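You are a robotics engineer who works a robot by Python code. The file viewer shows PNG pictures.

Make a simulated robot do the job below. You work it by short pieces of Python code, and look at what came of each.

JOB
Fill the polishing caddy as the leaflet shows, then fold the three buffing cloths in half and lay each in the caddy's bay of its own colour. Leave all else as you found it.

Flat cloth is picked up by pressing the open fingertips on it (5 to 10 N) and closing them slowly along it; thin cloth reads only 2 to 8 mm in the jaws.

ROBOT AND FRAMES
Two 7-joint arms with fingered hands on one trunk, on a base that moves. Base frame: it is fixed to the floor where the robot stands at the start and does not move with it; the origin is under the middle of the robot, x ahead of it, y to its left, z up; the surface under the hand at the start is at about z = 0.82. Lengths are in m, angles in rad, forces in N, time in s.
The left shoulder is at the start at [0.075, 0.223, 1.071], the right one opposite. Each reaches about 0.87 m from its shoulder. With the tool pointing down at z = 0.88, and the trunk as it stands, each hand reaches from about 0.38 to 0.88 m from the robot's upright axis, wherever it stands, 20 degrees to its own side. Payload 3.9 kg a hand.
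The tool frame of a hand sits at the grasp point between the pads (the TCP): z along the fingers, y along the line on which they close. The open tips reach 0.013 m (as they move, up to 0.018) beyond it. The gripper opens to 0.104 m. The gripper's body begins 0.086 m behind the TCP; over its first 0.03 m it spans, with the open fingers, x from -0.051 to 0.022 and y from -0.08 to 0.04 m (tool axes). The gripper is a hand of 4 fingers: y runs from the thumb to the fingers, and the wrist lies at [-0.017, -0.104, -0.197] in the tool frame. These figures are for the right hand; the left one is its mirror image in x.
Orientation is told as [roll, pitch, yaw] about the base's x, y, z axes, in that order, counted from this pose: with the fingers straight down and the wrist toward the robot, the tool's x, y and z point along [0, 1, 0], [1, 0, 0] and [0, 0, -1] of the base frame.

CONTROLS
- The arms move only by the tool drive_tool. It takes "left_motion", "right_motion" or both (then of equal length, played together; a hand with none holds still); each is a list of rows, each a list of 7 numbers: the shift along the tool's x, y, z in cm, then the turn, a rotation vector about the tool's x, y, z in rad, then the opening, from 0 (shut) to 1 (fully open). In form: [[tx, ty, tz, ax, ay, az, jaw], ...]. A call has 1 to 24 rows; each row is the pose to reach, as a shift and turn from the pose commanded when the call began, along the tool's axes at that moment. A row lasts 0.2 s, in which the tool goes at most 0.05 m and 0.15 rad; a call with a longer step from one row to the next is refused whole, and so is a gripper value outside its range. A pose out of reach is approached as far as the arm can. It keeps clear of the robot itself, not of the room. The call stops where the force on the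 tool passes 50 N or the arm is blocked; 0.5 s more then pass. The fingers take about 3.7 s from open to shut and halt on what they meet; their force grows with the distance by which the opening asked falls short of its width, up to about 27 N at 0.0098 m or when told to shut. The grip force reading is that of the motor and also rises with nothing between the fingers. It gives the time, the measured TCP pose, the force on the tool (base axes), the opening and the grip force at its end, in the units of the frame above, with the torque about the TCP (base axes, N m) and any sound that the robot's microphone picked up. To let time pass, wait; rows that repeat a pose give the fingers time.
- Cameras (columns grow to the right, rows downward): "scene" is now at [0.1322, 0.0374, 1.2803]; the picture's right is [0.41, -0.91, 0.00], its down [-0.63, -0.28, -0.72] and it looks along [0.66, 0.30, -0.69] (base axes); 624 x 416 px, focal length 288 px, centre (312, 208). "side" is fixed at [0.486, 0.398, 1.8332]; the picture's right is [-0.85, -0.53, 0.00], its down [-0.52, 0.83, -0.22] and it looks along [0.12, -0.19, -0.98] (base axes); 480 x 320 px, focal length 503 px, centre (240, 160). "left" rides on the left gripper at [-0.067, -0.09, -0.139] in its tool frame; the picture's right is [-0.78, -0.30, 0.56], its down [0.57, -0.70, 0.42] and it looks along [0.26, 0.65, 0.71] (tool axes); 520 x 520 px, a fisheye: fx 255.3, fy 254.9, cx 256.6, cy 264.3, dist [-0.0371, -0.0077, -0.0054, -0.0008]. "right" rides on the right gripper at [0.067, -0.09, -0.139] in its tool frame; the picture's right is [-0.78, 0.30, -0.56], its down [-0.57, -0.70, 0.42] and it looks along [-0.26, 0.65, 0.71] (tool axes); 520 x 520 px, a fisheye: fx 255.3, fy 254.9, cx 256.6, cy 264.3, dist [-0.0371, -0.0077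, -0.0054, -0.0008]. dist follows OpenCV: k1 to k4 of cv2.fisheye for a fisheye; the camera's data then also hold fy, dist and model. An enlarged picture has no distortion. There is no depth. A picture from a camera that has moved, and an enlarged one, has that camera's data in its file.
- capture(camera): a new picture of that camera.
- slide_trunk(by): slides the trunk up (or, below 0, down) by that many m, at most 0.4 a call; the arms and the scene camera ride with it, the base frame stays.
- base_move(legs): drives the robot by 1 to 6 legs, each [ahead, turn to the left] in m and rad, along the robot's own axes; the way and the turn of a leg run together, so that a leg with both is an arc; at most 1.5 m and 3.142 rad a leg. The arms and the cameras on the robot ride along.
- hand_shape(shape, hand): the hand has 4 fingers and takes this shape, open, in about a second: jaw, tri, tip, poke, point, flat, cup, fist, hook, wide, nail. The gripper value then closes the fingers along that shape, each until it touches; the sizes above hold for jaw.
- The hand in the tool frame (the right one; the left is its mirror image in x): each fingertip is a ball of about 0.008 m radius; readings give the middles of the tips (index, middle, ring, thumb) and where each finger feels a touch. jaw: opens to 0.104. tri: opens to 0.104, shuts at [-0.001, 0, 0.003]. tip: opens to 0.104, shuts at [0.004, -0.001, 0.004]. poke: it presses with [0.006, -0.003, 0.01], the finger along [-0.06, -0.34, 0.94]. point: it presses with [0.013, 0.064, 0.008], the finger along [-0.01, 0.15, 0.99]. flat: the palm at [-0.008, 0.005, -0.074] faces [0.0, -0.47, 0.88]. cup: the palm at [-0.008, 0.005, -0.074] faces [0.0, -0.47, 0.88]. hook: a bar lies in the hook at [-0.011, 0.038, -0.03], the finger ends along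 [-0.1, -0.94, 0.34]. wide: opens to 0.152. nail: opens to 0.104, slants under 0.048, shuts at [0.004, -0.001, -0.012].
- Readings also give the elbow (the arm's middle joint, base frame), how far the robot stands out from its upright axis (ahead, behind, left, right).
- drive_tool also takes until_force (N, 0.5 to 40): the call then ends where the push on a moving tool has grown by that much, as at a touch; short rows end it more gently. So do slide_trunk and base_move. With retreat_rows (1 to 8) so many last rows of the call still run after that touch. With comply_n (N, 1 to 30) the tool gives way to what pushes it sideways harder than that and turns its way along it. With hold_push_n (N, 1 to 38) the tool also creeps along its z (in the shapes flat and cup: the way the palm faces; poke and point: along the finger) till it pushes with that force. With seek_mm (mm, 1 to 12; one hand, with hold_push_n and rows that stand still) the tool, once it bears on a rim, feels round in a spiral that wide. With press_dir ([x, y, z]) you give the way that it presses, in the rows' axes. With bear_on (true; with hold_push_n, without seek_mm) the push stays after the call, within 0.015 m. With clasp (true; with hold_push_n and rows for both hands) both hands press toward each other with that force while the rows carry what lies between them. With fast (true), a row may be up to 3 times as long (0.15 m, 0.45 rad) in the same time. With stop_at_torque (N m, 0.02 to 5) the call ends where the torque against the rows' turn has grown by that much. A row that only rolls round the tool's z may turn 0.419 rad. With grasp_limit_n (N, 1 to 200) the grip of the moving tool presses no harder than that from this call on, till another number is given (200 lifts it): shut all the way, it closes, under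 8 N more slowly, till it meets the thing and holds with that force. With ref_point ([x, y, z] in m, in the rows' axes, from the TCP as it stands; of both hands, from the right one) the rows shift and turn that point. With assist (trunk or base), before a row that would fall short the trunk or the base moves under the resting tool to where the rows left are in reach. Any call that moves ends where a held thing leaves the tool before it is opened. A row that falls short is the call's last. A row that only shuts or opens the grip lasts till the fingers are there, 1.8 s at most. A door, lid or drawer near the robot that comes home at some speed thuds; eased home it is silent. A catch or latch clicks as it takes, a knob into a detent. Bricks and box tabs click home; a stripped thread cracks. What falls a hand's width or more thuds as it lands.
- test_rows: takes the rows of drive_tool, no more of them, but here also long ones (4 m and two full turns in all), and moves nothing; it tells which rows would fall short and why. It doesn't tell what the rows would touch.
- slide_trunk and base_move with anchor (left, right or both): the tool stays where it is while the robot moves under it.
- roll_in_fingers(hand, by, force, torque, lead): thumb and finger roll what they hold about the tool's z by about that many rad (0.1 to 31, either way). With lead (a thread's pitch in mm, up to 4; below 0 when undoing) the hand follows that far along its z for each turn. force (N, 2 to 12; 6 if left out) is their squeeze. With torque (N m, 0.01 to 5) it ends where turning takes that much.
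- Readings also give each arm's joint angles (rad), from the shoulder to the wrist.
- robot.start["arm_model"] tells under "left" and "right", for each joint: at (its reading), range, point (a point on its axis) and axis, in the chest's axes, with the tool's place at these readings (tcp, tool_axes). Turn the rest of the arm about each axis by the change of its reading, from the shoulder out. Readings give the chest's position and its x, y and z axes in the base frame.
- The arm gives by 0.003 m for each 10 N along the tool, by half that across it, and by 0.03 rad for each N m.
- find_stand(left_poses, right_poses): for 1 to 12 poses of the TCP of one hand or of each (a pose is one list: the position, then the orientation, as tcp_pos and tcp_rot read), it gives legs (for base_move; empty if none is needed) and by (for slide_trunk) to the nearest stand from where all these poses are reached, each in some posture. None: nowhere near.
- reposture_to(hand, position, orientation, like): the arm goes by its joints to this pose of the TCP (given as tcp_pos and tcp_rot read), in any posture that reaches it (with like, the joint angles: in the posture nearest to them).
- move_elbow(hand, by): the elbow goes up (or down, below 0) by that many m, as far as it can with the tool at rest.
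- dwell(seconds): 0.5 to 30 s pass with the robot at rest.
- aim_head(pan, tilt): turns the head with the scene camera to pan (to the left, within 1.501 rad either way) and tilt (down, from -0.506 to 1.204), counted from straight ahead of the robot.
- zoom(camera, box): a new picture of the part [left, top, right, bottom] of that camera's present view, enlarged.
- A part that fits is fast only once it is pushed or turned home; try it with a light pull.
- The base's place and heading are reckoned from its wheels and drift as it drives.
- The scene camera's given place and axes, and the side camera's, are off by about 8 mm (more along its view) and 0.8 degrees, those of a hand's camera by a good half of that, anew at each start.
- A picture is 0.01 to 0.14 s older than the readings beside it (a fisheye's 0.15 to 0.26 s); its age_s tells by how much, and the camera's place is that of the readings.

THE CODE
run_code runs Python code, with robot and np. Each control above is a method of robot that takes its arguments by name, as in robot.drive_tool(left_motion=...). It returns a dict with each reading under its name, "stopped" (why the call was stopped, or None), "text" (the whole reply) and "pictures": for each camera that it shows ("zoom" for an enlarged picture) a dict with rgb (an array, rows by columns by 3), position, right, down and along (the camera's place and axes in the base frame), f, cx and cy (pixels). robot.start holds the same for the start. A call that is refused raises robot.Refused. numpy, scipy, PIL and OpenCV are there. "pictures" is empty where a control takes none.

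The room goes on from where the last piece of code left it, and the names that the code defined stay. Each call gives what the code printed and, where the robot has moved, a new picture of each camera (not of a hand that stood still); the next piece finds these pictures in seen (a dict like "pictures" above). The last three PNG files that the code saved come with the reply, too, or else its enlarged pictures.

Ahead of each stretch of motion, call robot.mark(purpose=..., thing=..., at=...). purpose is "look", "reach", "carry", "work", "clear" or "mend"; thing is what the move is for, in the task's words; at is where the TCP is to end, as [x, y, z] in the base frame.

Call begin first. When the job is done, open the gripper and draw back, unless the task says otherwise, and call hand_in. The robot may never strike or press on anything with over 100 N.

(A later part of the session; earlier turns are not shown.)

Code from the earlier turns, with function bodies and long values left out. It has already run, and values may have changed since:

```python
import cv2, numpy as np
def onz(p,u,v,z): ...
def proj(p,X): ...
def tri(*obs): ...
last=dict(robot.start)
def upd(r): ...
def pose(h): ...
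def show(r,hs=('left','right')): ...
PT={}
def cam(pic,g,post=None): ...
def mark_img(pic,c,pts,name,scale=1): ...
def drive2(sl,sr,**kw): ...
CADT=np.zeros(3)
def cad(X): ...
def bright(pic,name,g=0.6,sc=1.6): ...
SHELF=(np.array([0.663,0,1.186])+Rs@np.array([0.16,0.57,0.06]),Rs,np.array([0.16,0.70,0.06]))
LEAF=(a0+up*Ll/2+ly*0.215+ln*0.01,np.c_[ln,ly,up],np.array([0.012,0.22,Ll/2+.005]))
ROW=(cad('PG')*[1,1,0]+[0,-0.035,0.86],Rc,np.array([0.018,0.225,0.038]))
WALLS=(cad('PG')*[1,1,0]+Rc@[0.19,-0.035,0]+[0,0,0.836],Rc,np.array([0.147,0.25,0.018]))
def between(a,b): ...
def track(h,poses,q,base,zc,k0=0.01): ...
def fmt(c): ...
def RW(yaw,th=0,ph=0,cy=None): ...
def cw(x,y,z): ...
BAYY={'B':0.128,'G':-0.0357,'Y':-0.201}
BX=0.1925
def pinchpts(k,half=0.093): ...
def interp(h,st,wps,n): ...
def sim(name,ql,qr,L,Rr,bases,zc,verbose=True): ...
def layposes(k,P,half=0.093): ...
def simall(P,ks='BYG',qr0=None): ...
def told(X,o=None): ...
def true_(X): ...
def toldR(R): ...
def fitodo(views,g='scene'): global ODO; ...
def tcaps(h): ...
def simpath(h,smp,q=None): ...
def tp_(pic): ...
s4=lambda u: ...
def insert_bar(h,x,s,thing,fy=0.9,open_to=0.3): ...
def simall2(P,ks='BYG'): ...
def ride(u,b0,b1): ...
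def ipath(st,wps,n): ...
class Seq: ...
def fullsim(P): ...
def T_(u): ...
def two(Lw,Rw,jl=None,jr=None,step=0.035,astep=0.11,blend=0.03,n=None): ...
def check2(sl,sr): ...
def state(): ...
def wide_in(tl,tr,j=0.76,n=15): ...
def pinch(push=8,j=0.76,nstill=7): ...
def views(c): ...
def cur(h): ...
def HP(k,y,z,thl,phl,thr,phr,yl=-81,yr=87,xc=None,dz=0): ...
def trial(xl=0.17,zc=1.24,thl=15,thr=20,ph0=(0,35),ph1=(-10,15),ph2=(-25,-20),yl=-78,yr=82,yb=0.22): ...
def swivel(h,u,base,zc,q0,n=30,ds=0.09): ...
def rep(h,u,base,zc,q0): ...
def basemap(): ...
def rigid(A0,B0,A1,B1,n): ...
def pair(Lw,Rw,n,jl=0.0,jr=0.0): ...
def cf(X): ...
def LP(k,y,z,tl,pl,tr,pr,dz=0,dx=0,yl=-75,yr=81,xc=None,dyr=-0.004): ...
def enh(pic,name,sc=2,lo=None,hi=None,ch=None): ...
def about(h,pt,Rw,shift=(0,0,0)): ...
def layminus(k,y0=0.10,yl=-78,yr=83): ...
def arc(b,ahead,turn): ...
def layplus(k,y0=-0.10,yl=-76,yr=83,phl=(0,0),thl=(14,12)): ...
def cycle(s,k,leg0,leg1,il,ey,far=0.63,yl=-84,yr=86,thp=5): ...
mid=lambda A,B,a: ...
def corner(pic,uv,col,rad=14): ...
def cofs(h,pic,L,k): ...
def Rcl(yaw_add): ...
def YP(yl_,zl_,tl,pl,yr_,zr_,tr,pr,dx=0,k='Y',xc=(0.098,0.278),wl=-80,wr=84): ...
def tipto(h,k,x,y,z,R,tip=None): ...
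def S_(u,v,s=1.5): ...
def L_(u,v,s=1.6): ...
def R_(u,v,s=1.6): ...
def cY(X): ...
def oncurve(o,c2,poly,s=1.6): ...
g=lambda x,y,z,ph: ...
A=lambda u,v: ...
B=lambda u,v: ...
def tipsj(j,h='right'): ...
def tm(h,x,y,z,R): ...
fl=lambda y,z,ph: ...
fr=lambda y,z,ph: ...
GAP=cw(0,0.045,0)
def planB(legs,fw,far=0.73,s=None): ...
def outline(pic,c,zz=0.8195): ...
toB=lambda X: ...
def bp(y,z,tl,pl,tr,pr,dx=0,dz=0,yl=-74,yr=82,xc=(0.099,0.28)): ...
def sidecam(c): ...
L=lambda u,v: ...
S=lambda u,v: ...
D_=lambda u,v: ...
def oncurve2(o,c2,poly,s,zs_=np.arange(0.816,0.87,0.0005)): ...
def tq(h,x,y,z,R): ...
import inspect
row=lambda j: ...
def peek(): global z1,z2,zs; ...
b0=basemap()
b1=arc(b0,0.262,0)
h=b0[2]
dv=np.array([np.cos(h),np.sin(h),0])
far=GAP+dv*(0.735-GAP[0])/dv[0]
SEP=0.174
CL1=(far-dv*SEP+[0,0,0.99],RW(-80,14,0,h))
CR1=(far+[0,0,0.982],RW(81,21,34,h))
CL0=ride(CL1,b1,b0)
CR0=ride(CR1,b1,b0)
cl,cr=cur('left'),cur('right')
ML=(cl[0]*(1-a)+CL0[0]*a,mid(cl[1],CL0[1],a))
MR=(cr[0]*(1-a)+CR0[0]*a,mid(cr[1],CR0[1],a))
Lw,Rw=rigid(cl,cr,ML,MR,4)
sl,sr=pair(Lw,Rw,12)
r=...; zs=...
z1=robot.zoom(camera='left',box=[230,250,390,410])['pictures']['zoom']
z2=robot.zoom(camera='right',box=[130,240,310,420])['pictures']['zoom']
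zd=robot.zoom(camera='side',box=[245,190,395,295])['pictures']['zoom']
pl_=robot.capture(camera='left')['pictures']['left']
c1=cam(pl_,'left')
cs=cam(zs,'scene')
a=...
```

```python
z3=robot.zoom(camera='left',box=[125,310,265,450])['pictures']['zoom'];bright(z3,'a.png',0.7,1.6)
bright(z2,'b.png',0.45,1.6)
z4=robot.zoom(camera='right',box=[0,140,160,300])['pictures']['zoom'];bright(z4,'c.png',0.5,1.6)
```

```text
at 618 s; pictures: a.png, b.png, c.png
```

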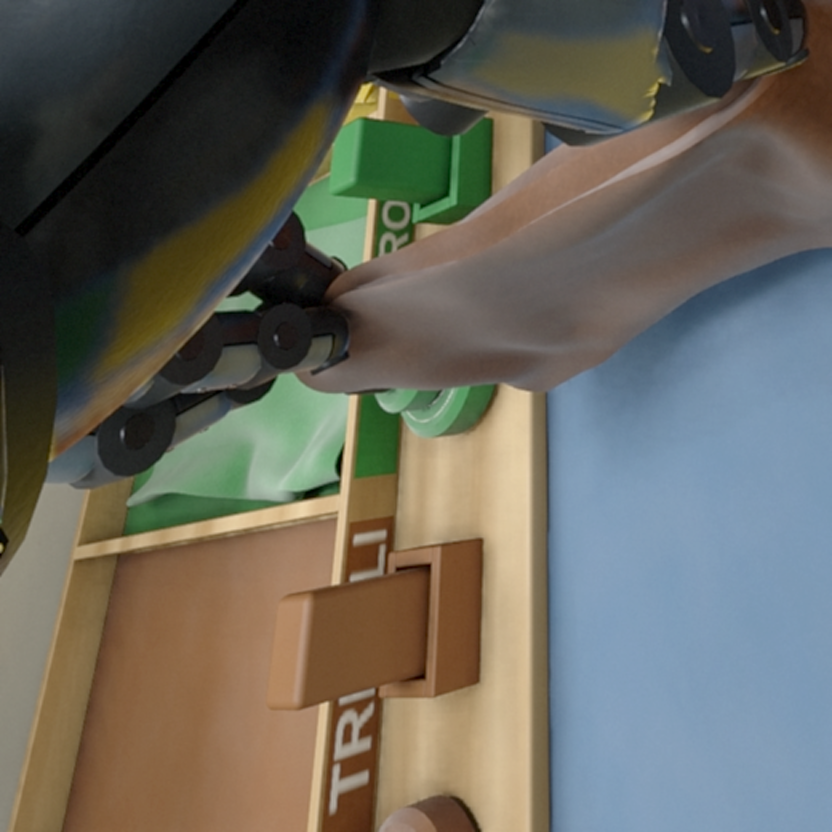

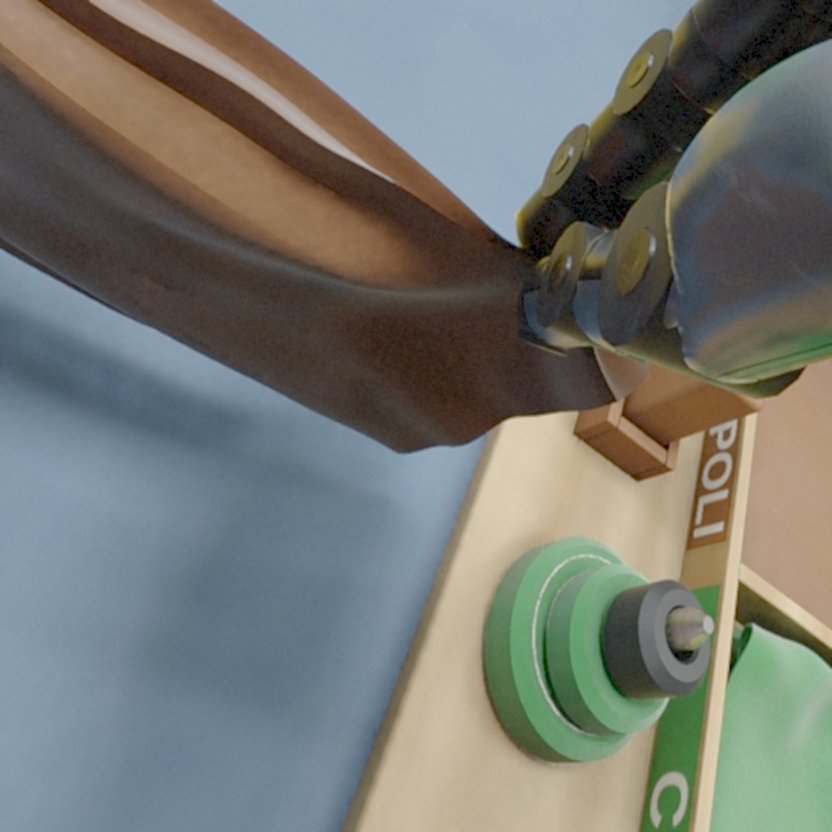

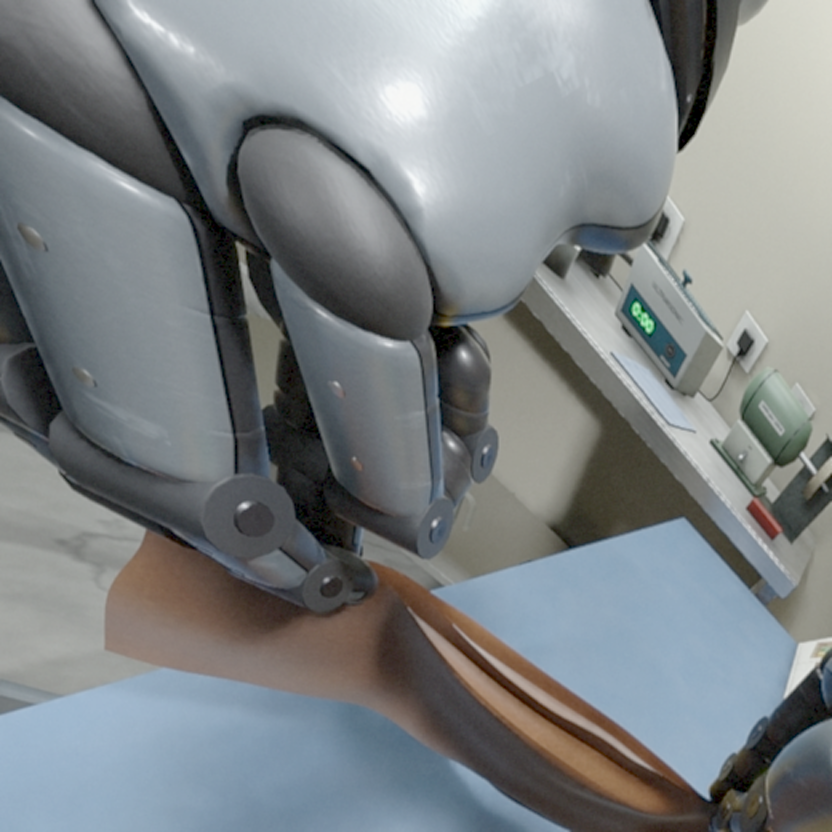

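```python
c3=cam(z3,'left');c2=cam(z2,'right')
for nm,c,uv in (('FL',c3,(545,391)),('FR',c2,(400,452))):
    for zz in (0.84,0.85,0.86,0.87,0.88):
        print(nm,zz,np.round(true_(onz(c,uv[0]/1.6,uv[1]/1.6,zz)),4))
cl,cr=cur('left'),cur('right')
Lw,Rw=rigid(cl,cr,CL0,CR0,4)
sl,sr=pair(Lw,Rw,10)
print(check2(sl,sr))
```

```text
FL 0.84 [0.5345 0.2921 0.84  ]
FL 0.85 [0.5222 0.2938 0.85  ]
FL 0.86 [0.5099 0.2956 0.86  ]
FL 0.87 [0.4976 0.2974 0.87  ]
FL 0.88 [0.4853 0.2992 0.88  ]
FR 0.84 [0.5171 0.2879 0.84  ]
FR 0.85 [0.5127 0.2829 0.85  ]
FR 0.86 [0.5083 0.2779 0.86  ]
FR 0.87 [0.5039 0.2729 0.87  ]
FR 0.88 [0.4995 0.268  0.88  ]
model    err 0.000 0.000 marg 0.11 0.55 
      [ 0.68  0.71 -1.05  2.4   0.66 -1.21  0.13] [ 0.33  0.82 -0.43  1.94  1.72 -0.69 -1.03]
10 every row is in reach
True
at 618 s; pictures: scene, side
```

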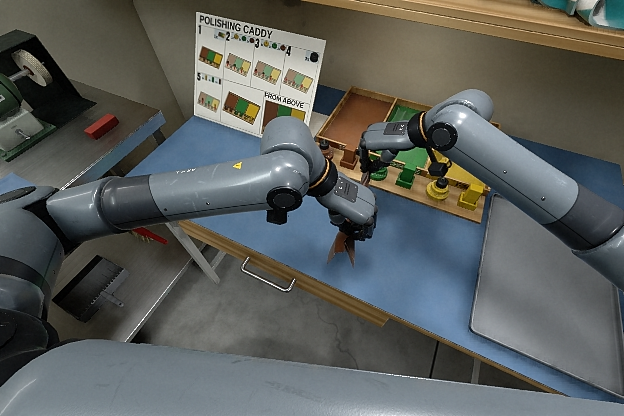

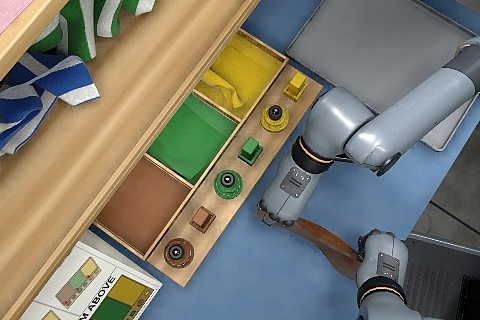

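```python
robot.mark(purpose='carry',thing='folded brown buffing cloth to the brown bay',at=told(CL1[0]).tolist())
r=drive2(sl,sr)
print(r['left_fingertips'],r['right_fingertips'])
state()
# clearances at the end of the drive, on the model
ch=true_(last['chest position'])
bs=[arc(basemap(),0.262*a,0) for a in np.linspace(0.1,1,10)]
cl,cr=cur('left'),cur('right')
q=sim('drive',np.array(last['left_joint angles']),np.array(last['right_joint angles']),[ride(cl,basemap(),b) for b in bs],[ride(cr,basemap(),b) for b in bs],bs,ch[2])
print({k:v for k,v in last.items() if 'stand' in k or 'out' in k})
```

```text
t 619.9 stopped: None
  left pos [0.3242, 0.2198, 0.9906] rot [0.241, -0.046, -1.11] F [-0.1, 0.1, -0.2] T [0.02, -0.06, 0.01] gap 0.0011 gf 27.0
  right pos [0.4906, 0.2684, 0.9813] rot [-0.263, -0.646, 1.675] F [-0.5, 1.2, -0.8] T [0.04, 0.0, -0.02] gap 0.0 gf 27.3
[[-0.0078, 0.0156, 0.0021], [0.0113, 0.0092, 0.0042], [0.0298, -0.0044, -0.0638], [-0.0017, -0.0014, 0.0027]] [[0.0069, 0.0071, 0.0052], [-0.0116, -0.0002, 0.0025], [-0.0305, -0.0051, -0.0656], [0.0005, -0.006, 0.0045]]
L [0.716, 0.733, -1.079, 2.403, 0.663, -1.185, 0.159]  
R [0.333, 0.834, -0.436, 1.944, 1.742, -0.679, -1.047]  (np.float64(0.065), 'fing', 'cam') [-0.0719, 0.1702, 1.2439]
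drive    err 0.000 0.000 marg 0.11 0.57 Rshelf 0.025(j6)
{'stands out': [0.6, 0.24, 0.44, 0.5], "left joints allow a turn about the tool's z of": [3.84, -1.745], "right joints allow a turn about the tool's z of": [1.047, -4.014], 'left hand out of reach, approached as far as the arm can': 'row 6 (row 6: the arm is stretched; short by 0.0 m and 0.0 rad)'}
at 620 s; pictures: scene, right, left, side
```

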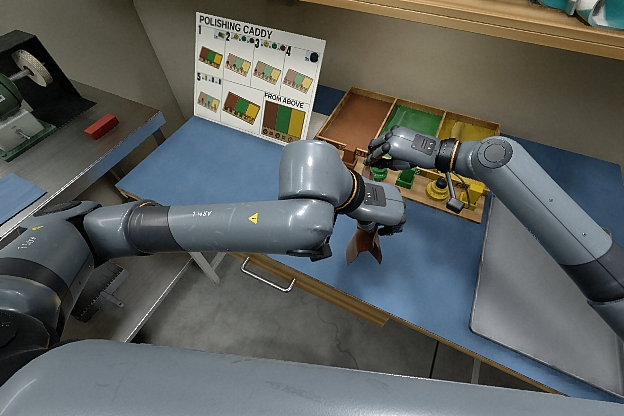

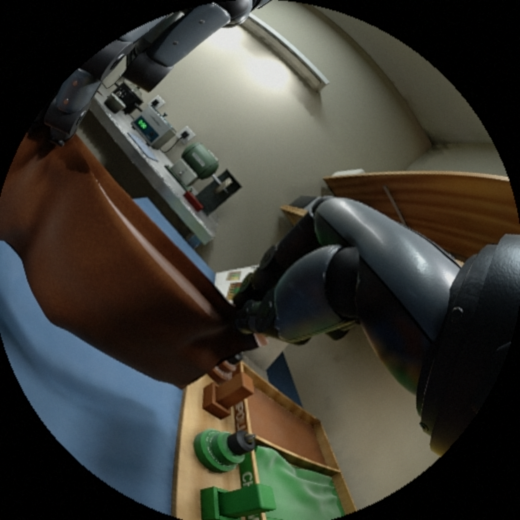

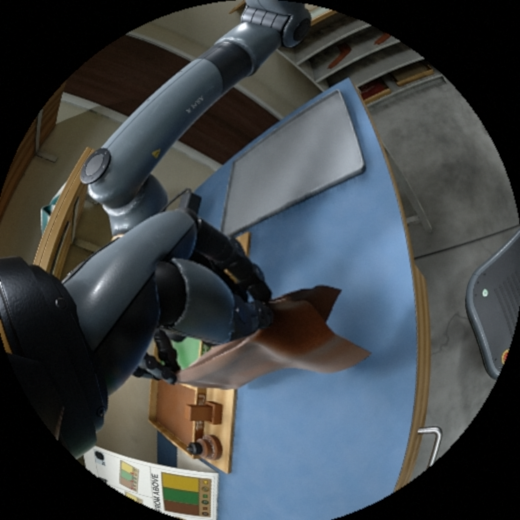

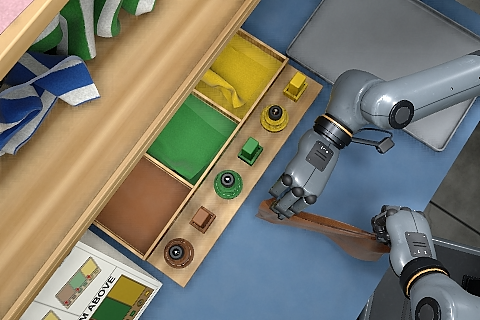

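```python
r=upd(robot.base_move(legs=[[0.262,0]],until_force=12));show(r)
print(r['left_fingertips'],r['right_fingertips']);print(basemap())
```

```text
t 626.0 stopped: None
  left pos [0.5819, 0.2938, 0.9904] rot [0.241, -0.045, -1.114] F [0.1, 0.2, 0.0] T [0.03, -0.03, 0.0] gap 0.0011 gf 27.3
  right pos [0.7486, 0.3419, 0.9812] rot [-0.262, -0.644, 1.674] F [-0.3, 1.5, -0.5] T [-0.03, 0.01, 0.0] gap 0.0 gf 27.2
[[-0.0078, 0.0156, 0.0021], [0.0113, 0.0092, 0.0042], [0.0298, -0.0044, -0.0638], [-0.0017, -0.0014, 0.0027]] [[0.0069, 0.0071, 0.0052], [-0.0116, -0.0002, 0.0025], [-0.0305, -0.0051, -0.0656], [0.0005, -0.006, 0.0045]]
(np.float64(0.17918664796256176), np.float64(0.2426754413826799), np.float64(0.2979804188036961))
at 626 s; pictures: scene, right, left, side
```

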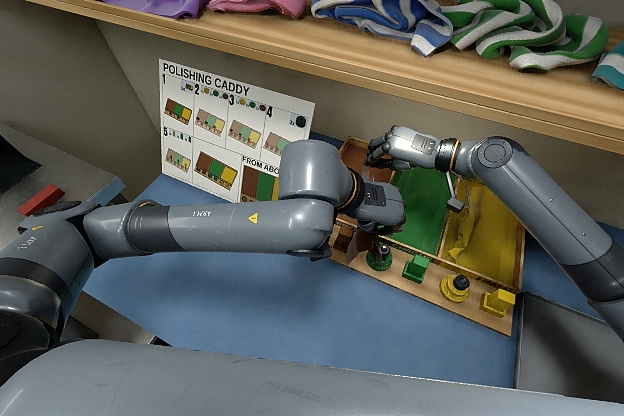

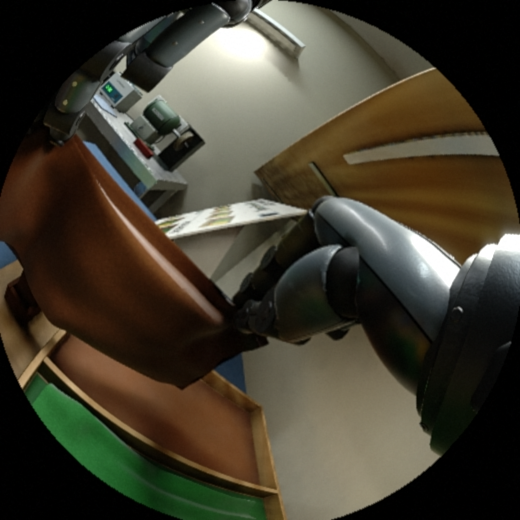

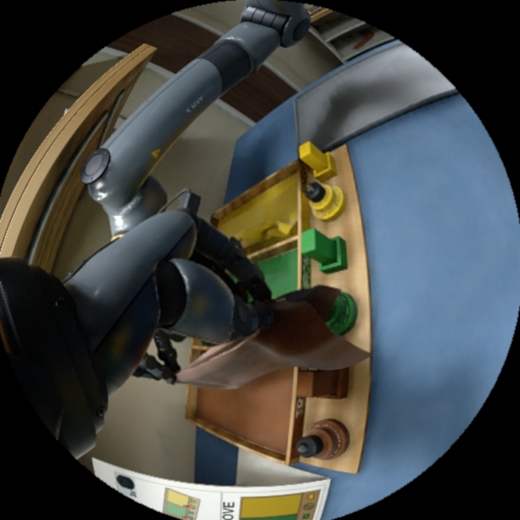

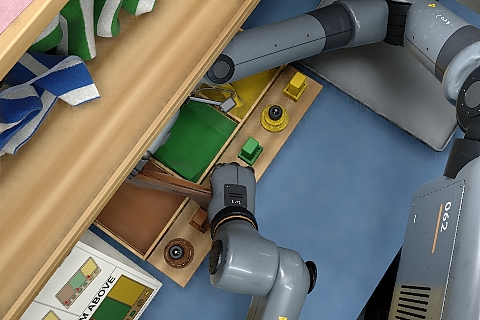

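```python
print({k:np.round(v,4).tolist() for k,v in PT.items()})
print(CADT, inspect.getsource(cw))
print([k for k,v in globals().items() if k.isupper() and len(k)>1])
```

```text
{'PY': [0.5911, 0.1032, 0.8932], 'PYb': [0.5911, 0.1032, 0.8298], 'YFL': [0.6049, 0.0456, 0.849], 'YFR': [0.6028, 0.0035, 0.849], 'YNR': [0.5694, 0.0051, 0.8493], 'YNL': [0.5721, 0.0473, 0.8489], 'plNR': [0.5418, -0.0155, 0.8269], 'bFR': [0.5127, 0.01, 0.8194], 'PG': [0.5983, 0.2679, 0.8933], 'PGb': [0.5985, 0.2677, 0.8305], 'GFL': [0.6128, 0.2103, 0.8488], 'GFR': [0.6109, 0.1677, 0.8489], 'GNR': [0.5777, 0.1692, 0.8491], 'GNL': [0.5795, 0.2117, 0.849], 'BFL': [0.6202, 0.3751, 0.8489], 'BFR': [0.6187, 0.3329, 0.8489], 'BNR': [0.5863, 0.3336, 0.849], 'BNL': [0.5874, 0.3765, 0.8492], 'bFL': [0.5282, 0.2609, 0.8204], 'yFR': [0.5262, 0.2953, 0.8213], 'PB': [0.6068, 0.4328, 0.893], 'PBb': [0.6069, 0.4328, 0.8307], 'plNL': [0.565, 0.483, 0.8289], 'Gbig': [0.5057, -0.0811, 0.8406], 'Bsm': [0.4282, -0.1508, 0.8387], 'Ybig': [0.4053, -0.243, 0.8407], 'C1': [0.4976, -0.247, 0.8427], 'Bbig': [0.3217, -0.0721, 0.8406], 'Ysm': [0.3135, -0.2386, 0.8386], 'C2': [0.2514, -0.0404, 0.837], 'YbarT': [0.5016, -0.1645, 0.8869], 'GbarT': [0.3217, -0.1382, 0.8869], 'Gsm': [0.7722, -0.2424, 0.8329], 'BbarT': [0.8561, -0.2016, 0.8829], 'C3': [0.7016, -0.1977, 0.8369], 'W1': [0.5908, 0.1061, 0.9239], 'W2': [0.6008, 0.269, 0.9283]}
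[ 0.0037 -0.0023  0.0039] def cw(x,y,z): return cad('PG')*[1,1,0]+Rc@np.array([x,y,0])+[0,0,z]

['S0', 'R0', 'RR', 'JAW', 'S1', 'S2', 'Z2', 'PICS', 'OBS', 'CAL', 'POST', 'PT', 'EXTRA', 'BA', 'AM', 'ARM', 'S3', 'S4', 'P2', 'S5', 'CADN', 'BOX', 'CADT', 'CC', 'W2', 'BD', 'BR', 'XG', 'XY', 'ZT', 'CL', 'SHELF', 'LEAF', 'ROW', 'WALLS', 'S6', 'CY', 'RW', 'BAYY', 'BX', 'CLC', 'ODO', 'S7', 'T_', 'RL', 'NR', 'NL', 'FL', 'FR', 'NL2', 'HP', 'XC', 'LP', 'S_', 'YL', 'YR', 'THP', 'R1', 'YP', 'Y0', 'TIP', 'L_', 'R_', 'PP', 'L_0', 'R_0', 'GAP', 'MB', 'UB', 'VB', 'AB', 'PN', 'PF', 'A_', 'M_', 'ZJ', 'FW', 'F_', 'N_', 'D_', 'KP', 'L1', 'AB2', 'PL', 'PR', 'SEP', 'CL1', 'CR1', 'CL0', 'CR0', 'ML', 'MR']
at 626 s; pictures: none, as the robot has not moved
```

```python
print(BX,BAYY,LEAF,SHELF,ROW,WALLS)
ks=['YFL','YFR','YNR','YNL','GFL','GFR','GNR','GNL','plNR','PY','PG','BNR','BNL','plNL','PB']
za=robot.zoom(camera='scene',box=[320,215,530,355])['pictures']['zoom']
mark_img(za,cam(za,'scene'),[told(cad(k)) for k in ks],'a.png',scale=2)
print({k:np.round(proj(cam(za,'scene'),told(cad(k)))*2,1).tolist() for k in ks})
zb=robot.zoom(camera='left',box=[240,320,400,480])['pictures']['zoom']
mark_img(zb,cam(zb,'left'),[told(cad(k)) for k in ks],'b.png',scale=2)
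print({k:np.round(proj(cam(zb,'left'),told(cad(k)))*2,1).tolist() for k in ks})
```

```text
0.1925 {'B': 0.128, 'G': -0.0357, 'Y': -0.201} (array([0.7023, 0.7075, 0.9427]), array([[ 0.862 ,  0.058 ,  0.5035],
       [-0.0534,  0.9983, -0.0235],
       [-0.504 , -0.0067,  0.8637]]), array([0.012 , 0.22  , 0.1563])) (array([0.858, 0.559, 1.246]), array([[ 0.9981,  0.062 ,  0.    ],
       [-0.062 ,  0.9981, -0.    ],
       [-0.    ,  0.    ,  1.    ]]), array([0.16, 0.7 , 0.06])) (array([0.6019, 0.2306, 0.86  ]), array([[ 0.999 ,  0.0443,  0.    ],
       [-0.0443,  0.999 , -0.    ],
       [-0.    ,  0.    ,  1.    ]]), array([0.018, 0.225, 0.038])) (array([0.7901, 0.2222, 0.836 ]), array([[ 0.999 ,  0.0443,  0.    ],
       [-0.0443,  0.999 , -0.    ],
       [-0.    ,  0.    ,  1.    ]]), array([0.147, 0.25 , 0.018]))
{'YFL': [985.0, 461.1], 'YFR': [1114.5, 514.2], 'YNR': [1105.3, 604.5], 'YNL': [971.3, 546.6], 'GFL': [521.1, 271.0], 'GFR': [634.9, 317.3], 'GNR': [613.2, 395.3], 'GNL': [496.8, 346.9], 'plNR': [1131.8, 726.8], 'PY': [861.6, 386.8], 'PG': [383.5, 194.3], 'BNR': [185.9, 212.8], 'BNL': [82.6, 171.2], 'plNL': [-183.9, 148.5], 'PB': [-31.2, 24.5]}
{'YFL': [346.2, -447.2], 'YFR': [345.1, -508.8], 'YNR': [400.3, -545.2], 'YNL': [403.3, -479.8], 'GFL': [351.8, -149.5], 'GFR': [349.9, -236.5], 'GNR': [415.7, -259.8], 'GNL': [421.6, -167.6], 'plNR': [469.5, -580.6], 'PY': [320.2, -416.6], 'PG': [322.6, -47.6], 'BNR': [437.4, 159.8], 'BNL': [447.6, 304.2], 'plNL': [612.6, 788.1], 'PB': [323.1, 541.3]}
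at 626 s; pictures: a.png, b.png
```

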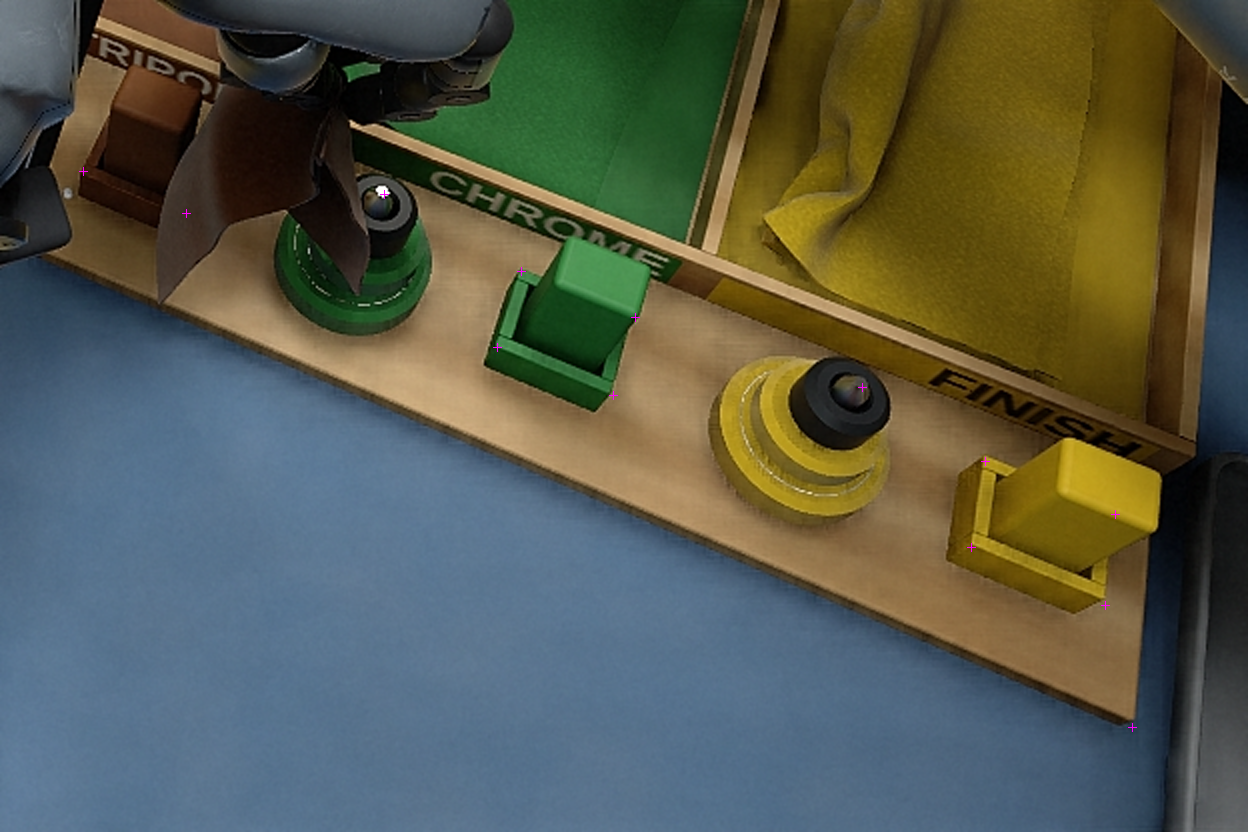

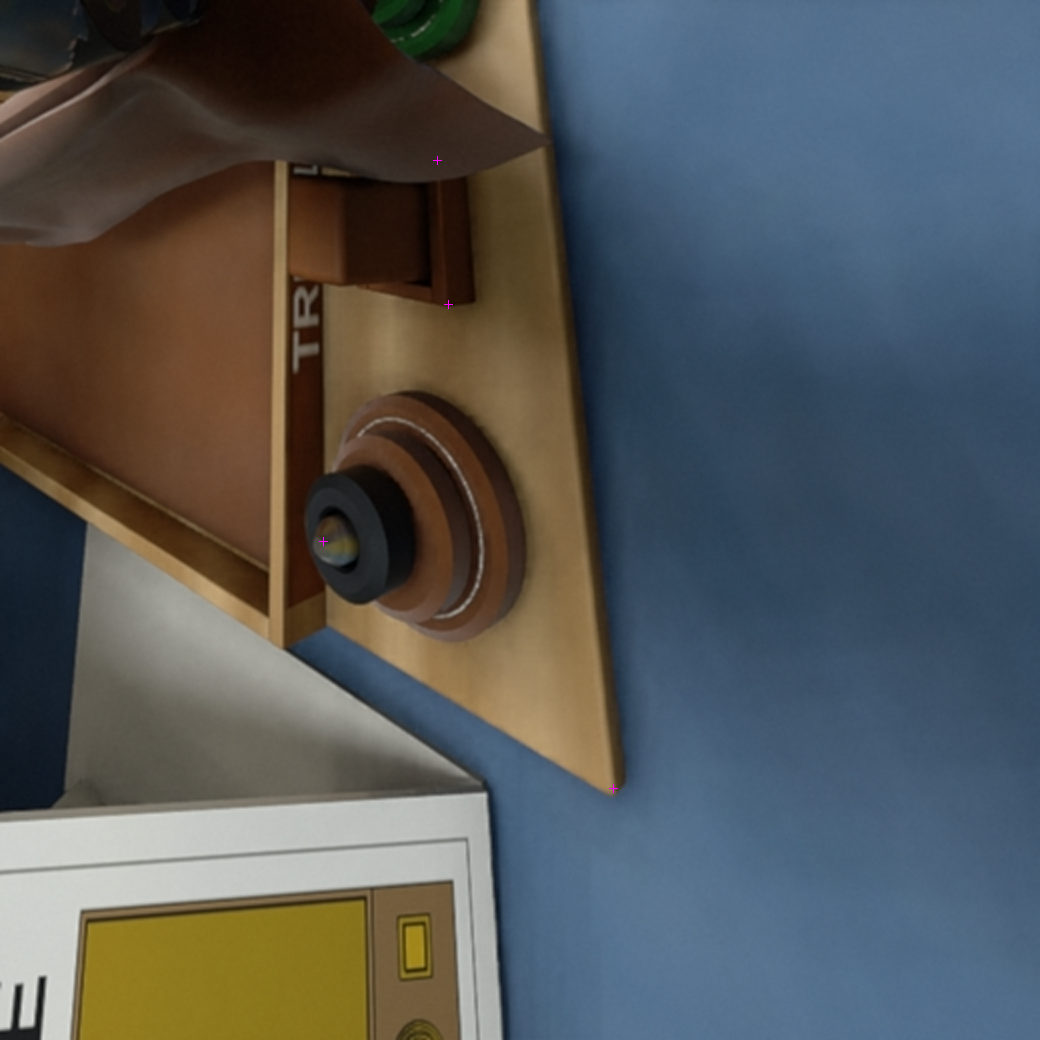

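```python
obs={'YFL':(985,457),'YNL':(972,541),'YNR':(1105,597),'GFL':(521,268),'GNL':(495,345),'GNR':(614,392),'plNR':(1133,719),'PY':(858,383),'PG':(382,190),'BNL':(83,169)}
fitodo([(za,[(cad(k),np.array(v)/2) for k,v in obs.items()])])
print(basemap(),cf(cur('left')[0]),cf(cur('right')[0]))
def b2(yl,zl,thl,phl,yr,zr,thr,phr,xl=0.106,xr=0.278,wl=-74,wr=82):
    return (cw(xl,BAYY['B']+yl,zl),RW(wl,thl,phl)),(cw(xr,BAYY['B']+yr,zr),RW(wr,thr,phr))
LAY=[b2(-0.122,0.984,25,0,-0.110,0.966,21,32),
     b2(-0.120,0.968,24,0,-0.106,0.946,21,28),
     b2(-0.070,0.963,23,3,-0.070,0.940,20,26),
     b2(-0.025,0.945,22,11,-0.035,0.925,19,22),
     b2(0.008,0.915,20,17,-0.008,0.900,18,17),
     b2(0.030,0.882,19,20,0.012,0.875,17,13),
     b2(0.042,0.862,18,22,0.024,0.860,16,11),
     b2(0.047,0.851,18,23,0.029,0.851,15,10)]
print([round(np.linalg.norm(a[0]-b[0]),4) for a,b in LAY])
cl,cr=cur('left'),cur('right')
Lw,Rw=rigid(cl,cr,*LAY[0],5)
sl,sr=pair(Lw,Rw,12)
print(check2(sl,sr))
ql,qr=np.array(last['left_joint angles']),np.array(last['right_joint angles']);b=basemap();ch=true_(last['chest position']);bb=(ch[0],ch[1],b[2])
ql,qr=sim('to0',ql,qr,Lw,Rw,[bb]*5,ch[2])
for i in range(1,len(LAY)):
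    A,B=rigid(*LAY[i-1],*LAY[i],3)
    ql,qr=sim('lay%d'%i,ql,qr,A,B,[bb]*3,ch[2])
print(np.round(ql,2),np.round(qr,2))
print([np.round(cf(u[0]),3) for u in Lw],[np.round(cf(u[0]),3) for u in Rw])
```

```text
ODO [ 0.0033  0.0019 -0.0135] [-0.4 -0.7 -0.5 -0.  -0.1  0.6 -0.2 -0.1  0.9 -0.7 -0.4 -0.2 -0.7  0.5
  1.6 -0.5  0.6  0.8 -0.4  0.4]
(np.float64(0.17813547524598305), np.float64(0.24417858830243677), np.float64(0.2935258995959353)) [-0.0287  0.0329  0.9904] [0.1349 0.0906 0.9812]
[np.float64(0.1734), np.float64(0.174), np.float64(0.1735), np.float64(0.1734), np.float64(0.1734), np.float64(0.1731), np.float64(0.173), np.float64(0.1729)]
model    err 0.000 0.000 marg 0.12 0.58 Lshelf 0.024(j6) Rshelf 0.025(j6) LR 0.058(fing/cam)
      [ 0.9   0.56 -1.08  1.95  0.87 -0.88 -0.3 ] [ 0.42  0.81 -0.37  1.64  1.64 -0.6  -0.99]
12 every row is in reach
True
to0      err 0.000 0.000 marg 0.19 0.63 Lshelf 0.024(j6) Rshelf 0.027(j6) LR 0.058(fing/cam)
lay1     err 0.000 0.000 marg 0.57 0.88 Lshelf 0.025(j6) Rshelf 0.040(j6) LR 0.053(fing/cam)
lay2     err 0.000 0.000 marg 0.56 0.90 Lshelf 0.026(j6) Rshelf 0.050(j6) LR 0.056(fing/cam)
lay3     err 0.000 0.000 marg 0.56 0.96 Lshelf 0.026(j6) Rshelf 0.056(j6)
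lay4     err 0.000 0.000 marg 0.59 1.01 Lshelf 0.031(j6) Lleaf 0.049(thumb) Rwalls 0.049(thumb)
lay5     err 0.000 0.000 marg 0.64 0.92 Lshelf 0.047(j6) Lleaf 0.030(thumb) Lrow 0.053(thumb) Lwalls 0.031(fing) Rwalls 0.027(thumb) LR 0.058(palm2/cam)
lay6     err 0.000 0.000 marg 0.70 0.87 Lleaf 0.019(flange) Lrow 0.045(palm1) Lwalls 0.010(fing) Rwalls 0.014(thumb) LR 0.055(palm2/cam)
lay7     err 0.000 0.000 marg 0.74 0.84 Lleaf 0.015(flange) Lrow 0.040(palm1) Lwalls -0.002(fing) Rwalls 0.006(thumb) LR 0.055(palm2/cam)
[ 0.89  0.72 -1.25  1.76  0.9  -0.93 -0.55] [ 0.83  0.44 -0.81  1.11  1.17 -0.64 -0.68]
[array([-0.002,  0.027,  0.989]), array([0.024, 0.022, 0.988]), array([0.051, 0.017, 0.987]), array([0.078, 0.011, 0.985]), array([0.106, 0.006, 0.984])] [array([0.164, 0.076, 0.978]), array([0.193, 0.062, 0.975]), array([0.222, 0.047, 0.972]), array([0.25 , 0.033, 0.969]), array([0.278, 0.018, 0.966])]
at 626 s; pictures: scene, side
```

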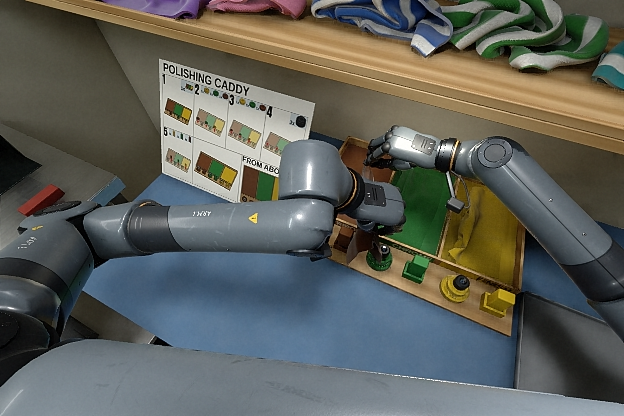

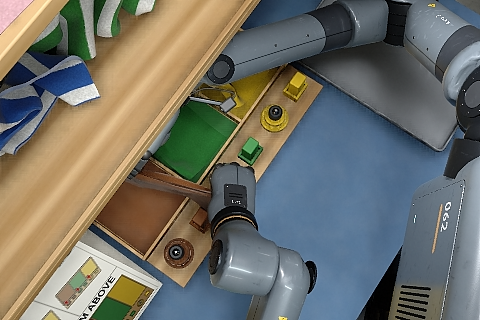

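```python
cl,cr=cur('left'),cur('right')
Lw,Rw=rigid(cl,cr,*LAY[0],5)
sl,sr=pair(Lw,Rw,12)
robot.mark(purpose='carry',thing='folded brown buffing cloth into the brown bay',at=told(LAY[-1][0][0]).tolist())
r=drive2(sl,sr)
print(r['left_fingertips'],r['right_fingertips']);state()
z1=robot.zoom(camera='left',box=[160,240,400,480])['pictures']['zoom'];bright(z1,'a.png',0.6,1.6)
z2=robot.zoom(camera='right',box=[20,170,300,450])['pictures']['zoom'];bright(z2,'b.png',0.5,1.6)
zd=robot.zoom(camera='side',box=[80,110,260,270])['pictures']['zoom'];bright(zd,'c.png',0.7,2)
```

```text
t 628.8 stopped: None
  left pos [0.7156, 0.2592, 0.9844] rot [0.42, -0.12, -1.372] F [0.1, 0.2, 0.1] T [0.05, 0.02, -0.01] gap 0.0011 gf 26.8
  right pos [0.887, 0.2614, 0.966] rot [-0.281, -0.604, 1.358] F [-0.7, 1.1, -0.2] T [-0.03, -0.03, -0.09] gap 0.0 gf 27.0
[[-0.0078, 0.015, 0.0029], [0.0114, 0.008, 0.0038], [0.0298, -0.0044, -0.0638], [-0.0017, -0.0014, 0.0027]] [[0.0069, 0.0071, 0.0052], [-0.0116, -0.0002, 0.0025], [-0.0305, -0.0051, -0.0656], [0.0005, -0.006, 0.0045]]
L [0.918, 0.565, -1.096, 1.946, 0.878, -0.869, -0.295] shelf 0.023(j6) 
R [0.419, 0.826, -0.375, 1.646, 1.653, -0.599, -1.002] shelf 0.035(j6) (np.float64(0.058), 'fing', 'cam') [0.1861, 0.2446, 1.2439]
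at 630 s; pictures: scene, right, left, side, a.png, b.png, c.png
```

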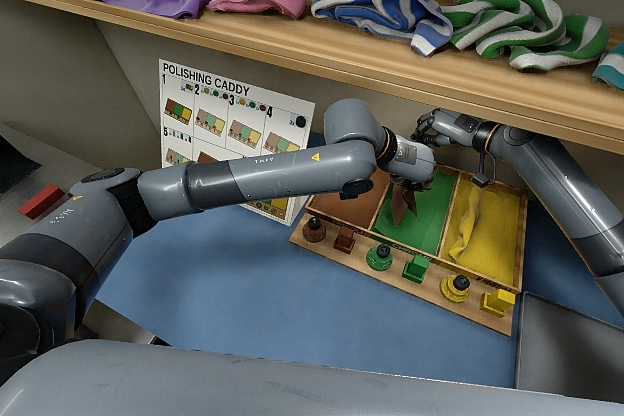

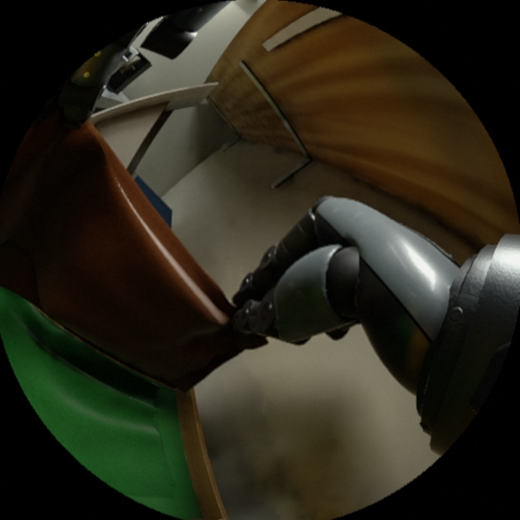

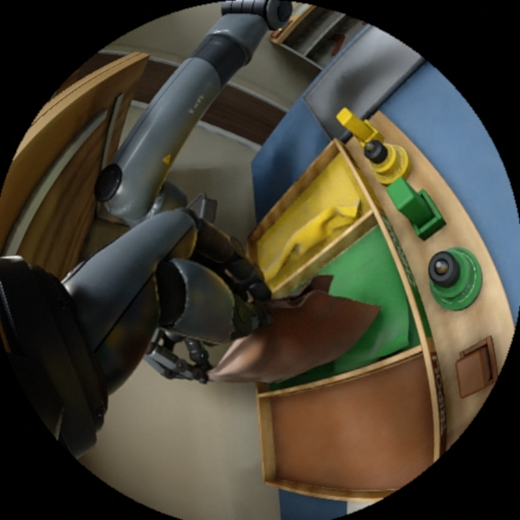

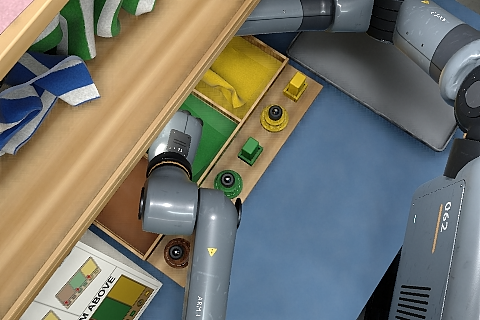

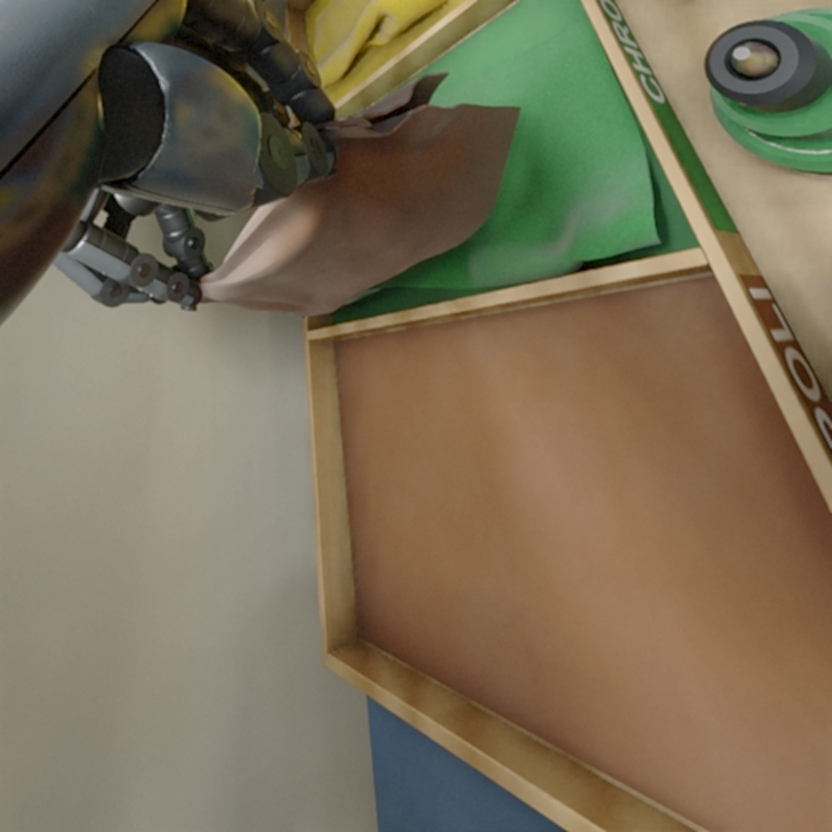

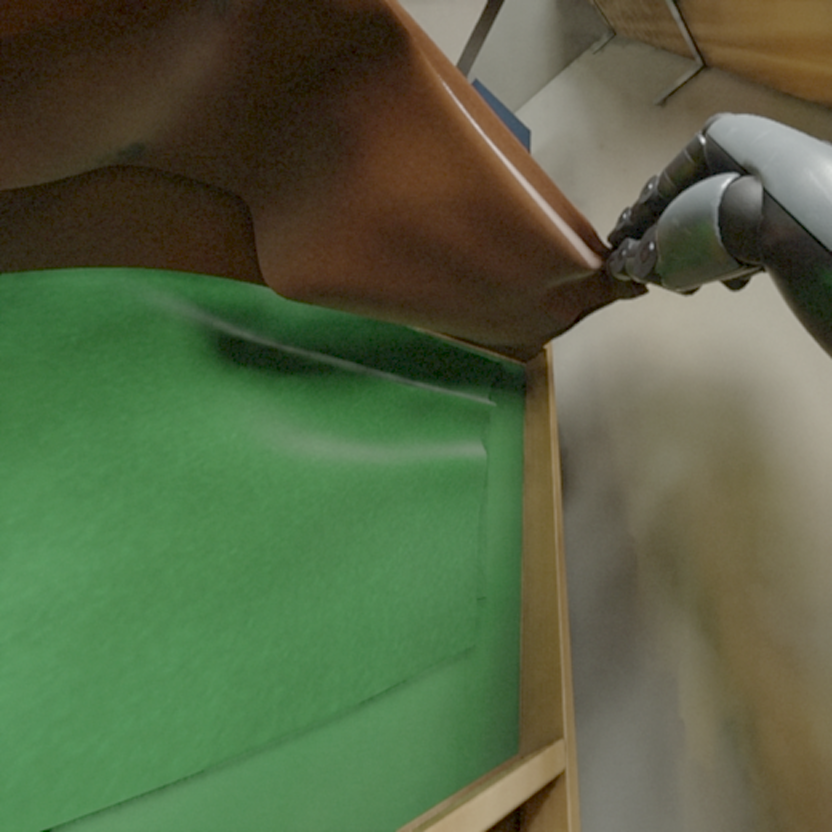

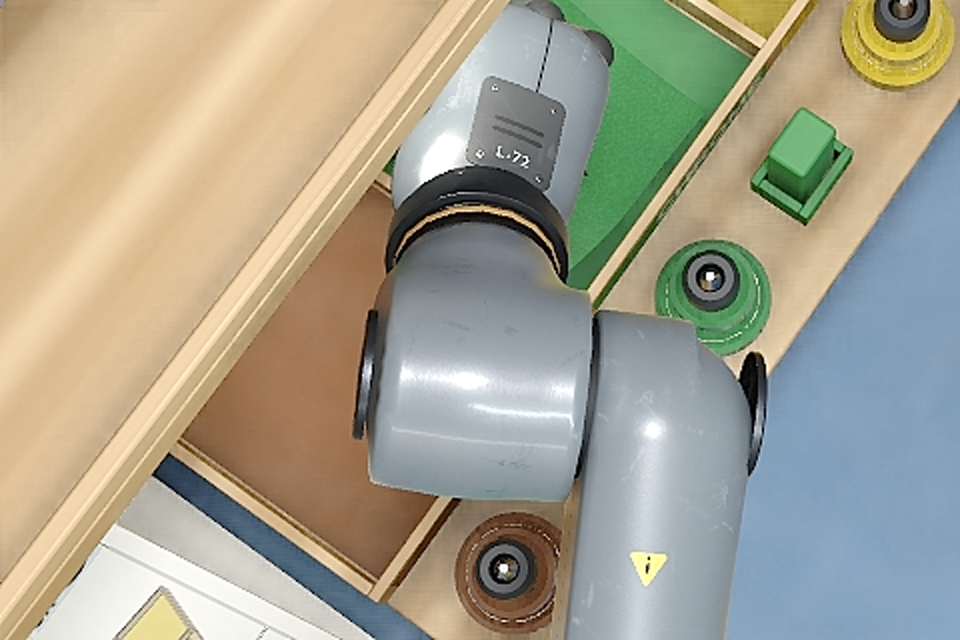

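```python
zs=robot.zoom(camera='scene',box=[360,165,460,245])['pictures']['zoom'];bright(zs,'c.png',0.6,1.6)
c1=cam(z1,'left');c2=cam(z2,'right');cs=cam(zs,'scene')
fb=lambda X:np.round(cf(true_(X))-[0,BAYY['B'],0],4)
for nm,c,uv in (('NL',c1,(518,108)),('NR',c1,(447,74)),('FL',c1,(318,314)),('FR',c2,(525,360)),('midlow',c1,(470,240))):
    print(nm,[fb(onz(c,uv[0]/1.6,uv[1]/1.6,zz)).tolist() for zz in (0.85,0.86,0.87,0.88,0.9)])
print(fb(pose('left')[0]),fb(pose('right')[0]))
```

```text
NL [[0.1053, -0.1695, 0.85], [0.0991, -0.1644, 0.86], [0.0929, -0.1593, 0.87], [0.0867, -0.1543, 0.88], [0.0742, -0.1441, 0.9]]
NR [[0.1459, -0.2139, 0.85], [0.1379, -0.2069, 0.86], [0.1299, -0.1999, 0.87], [0.1219, -0.1929, 0.88], [0.106, -0.1789, 0.9]]
FL [[0.3232, -0.0955, 0.85], [0.3075, -0.0936, 0.86], [0.2918, -0.0917, 0.87], [0.2762, -0.0899, 0.88], [0.2448, -0.0862, 0.9]]
FR [[0.3084, -0.0984, 0.85], [0.2992, -0.1066, 0.86], [0.2901, -0.1148, 0.87], [0.2809, -0.123, 0.88], [0.2626, -0.1393, 0.9]]
midlow [[0.1598, -0.1126, 0.85], [0.1512, -0.11, 0.86], [0.1426, -0.1074, 0.87], [0.134, -0.1048, 0.88], [0.1169, -0.0996, 0.9]]
[ 0.1067 -0.1219  0.9844] [ 0.2777 -0.1098  0.966 ]
at 631 s; pictures: c.png
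```

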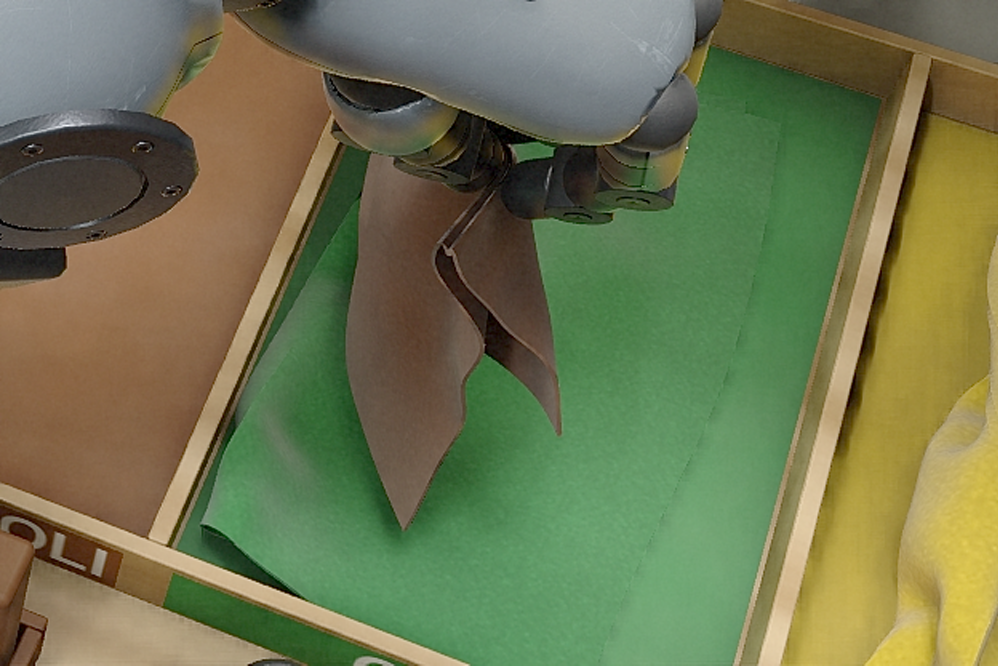

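```python
for nm,a,b in (('NL',(518,108),(404,531)),('NR',(447,74),(560,435))):
    X,res=tri((c1,a[0]/1.6,a[1]/1.6),(cs,b[0]/1.6,b[1]/1.6));print(nm,fb(X),res)
poly=[(404,531),(370,455),(347,370),(352,280),(363,190),(370,155)]
for uv in ((495,205),(470,240),(430,262),(390,282)):
    X,e=oncurve2((c1,uv[0]/1.6,uv[1]/1.6),cs,poly,1.6,np.arange(0.84,0.93,0.0005));print(uv,fb(told(X)),e)
```

```text
NL [ 0.0668 -0.1431  0.8949] [0.0091 0.0091]
NR [ 0.094  -0.17    0.9113] [0.0023 0.0023]
(495, 205) [ 0.1048 -0.1122  0.8925] 0.2
(470, 240) [ 0.14   -0.1067  0.873 ] 0.0
(430, 262) [ 0.1631 -0.1004  0.8805] 0.1
(390, 282) [ 0.1837 -0.094   0.892 ] 7.0
at 631 s; pictures: none, as the robot has not moved
```

```python
z1=robot.zoom(camera='left',box=[160,240,400,480])['pictures']['zoom'];bright(z1,'a.png',0.6,1.6)
z2=robot.zoom(camera='right',box=[20,170,300,450])['pictures']['zoom'];bright(z2,'b.png',0.5,1.6)
zs=robot.zoom(camera='scene',box=[360,165,460,245])['pictures']['zoom'];bright(zs,'c.png',0.6,1.6)
```

```text
at 631 s; pictures: a.png, b.png, c.png
```

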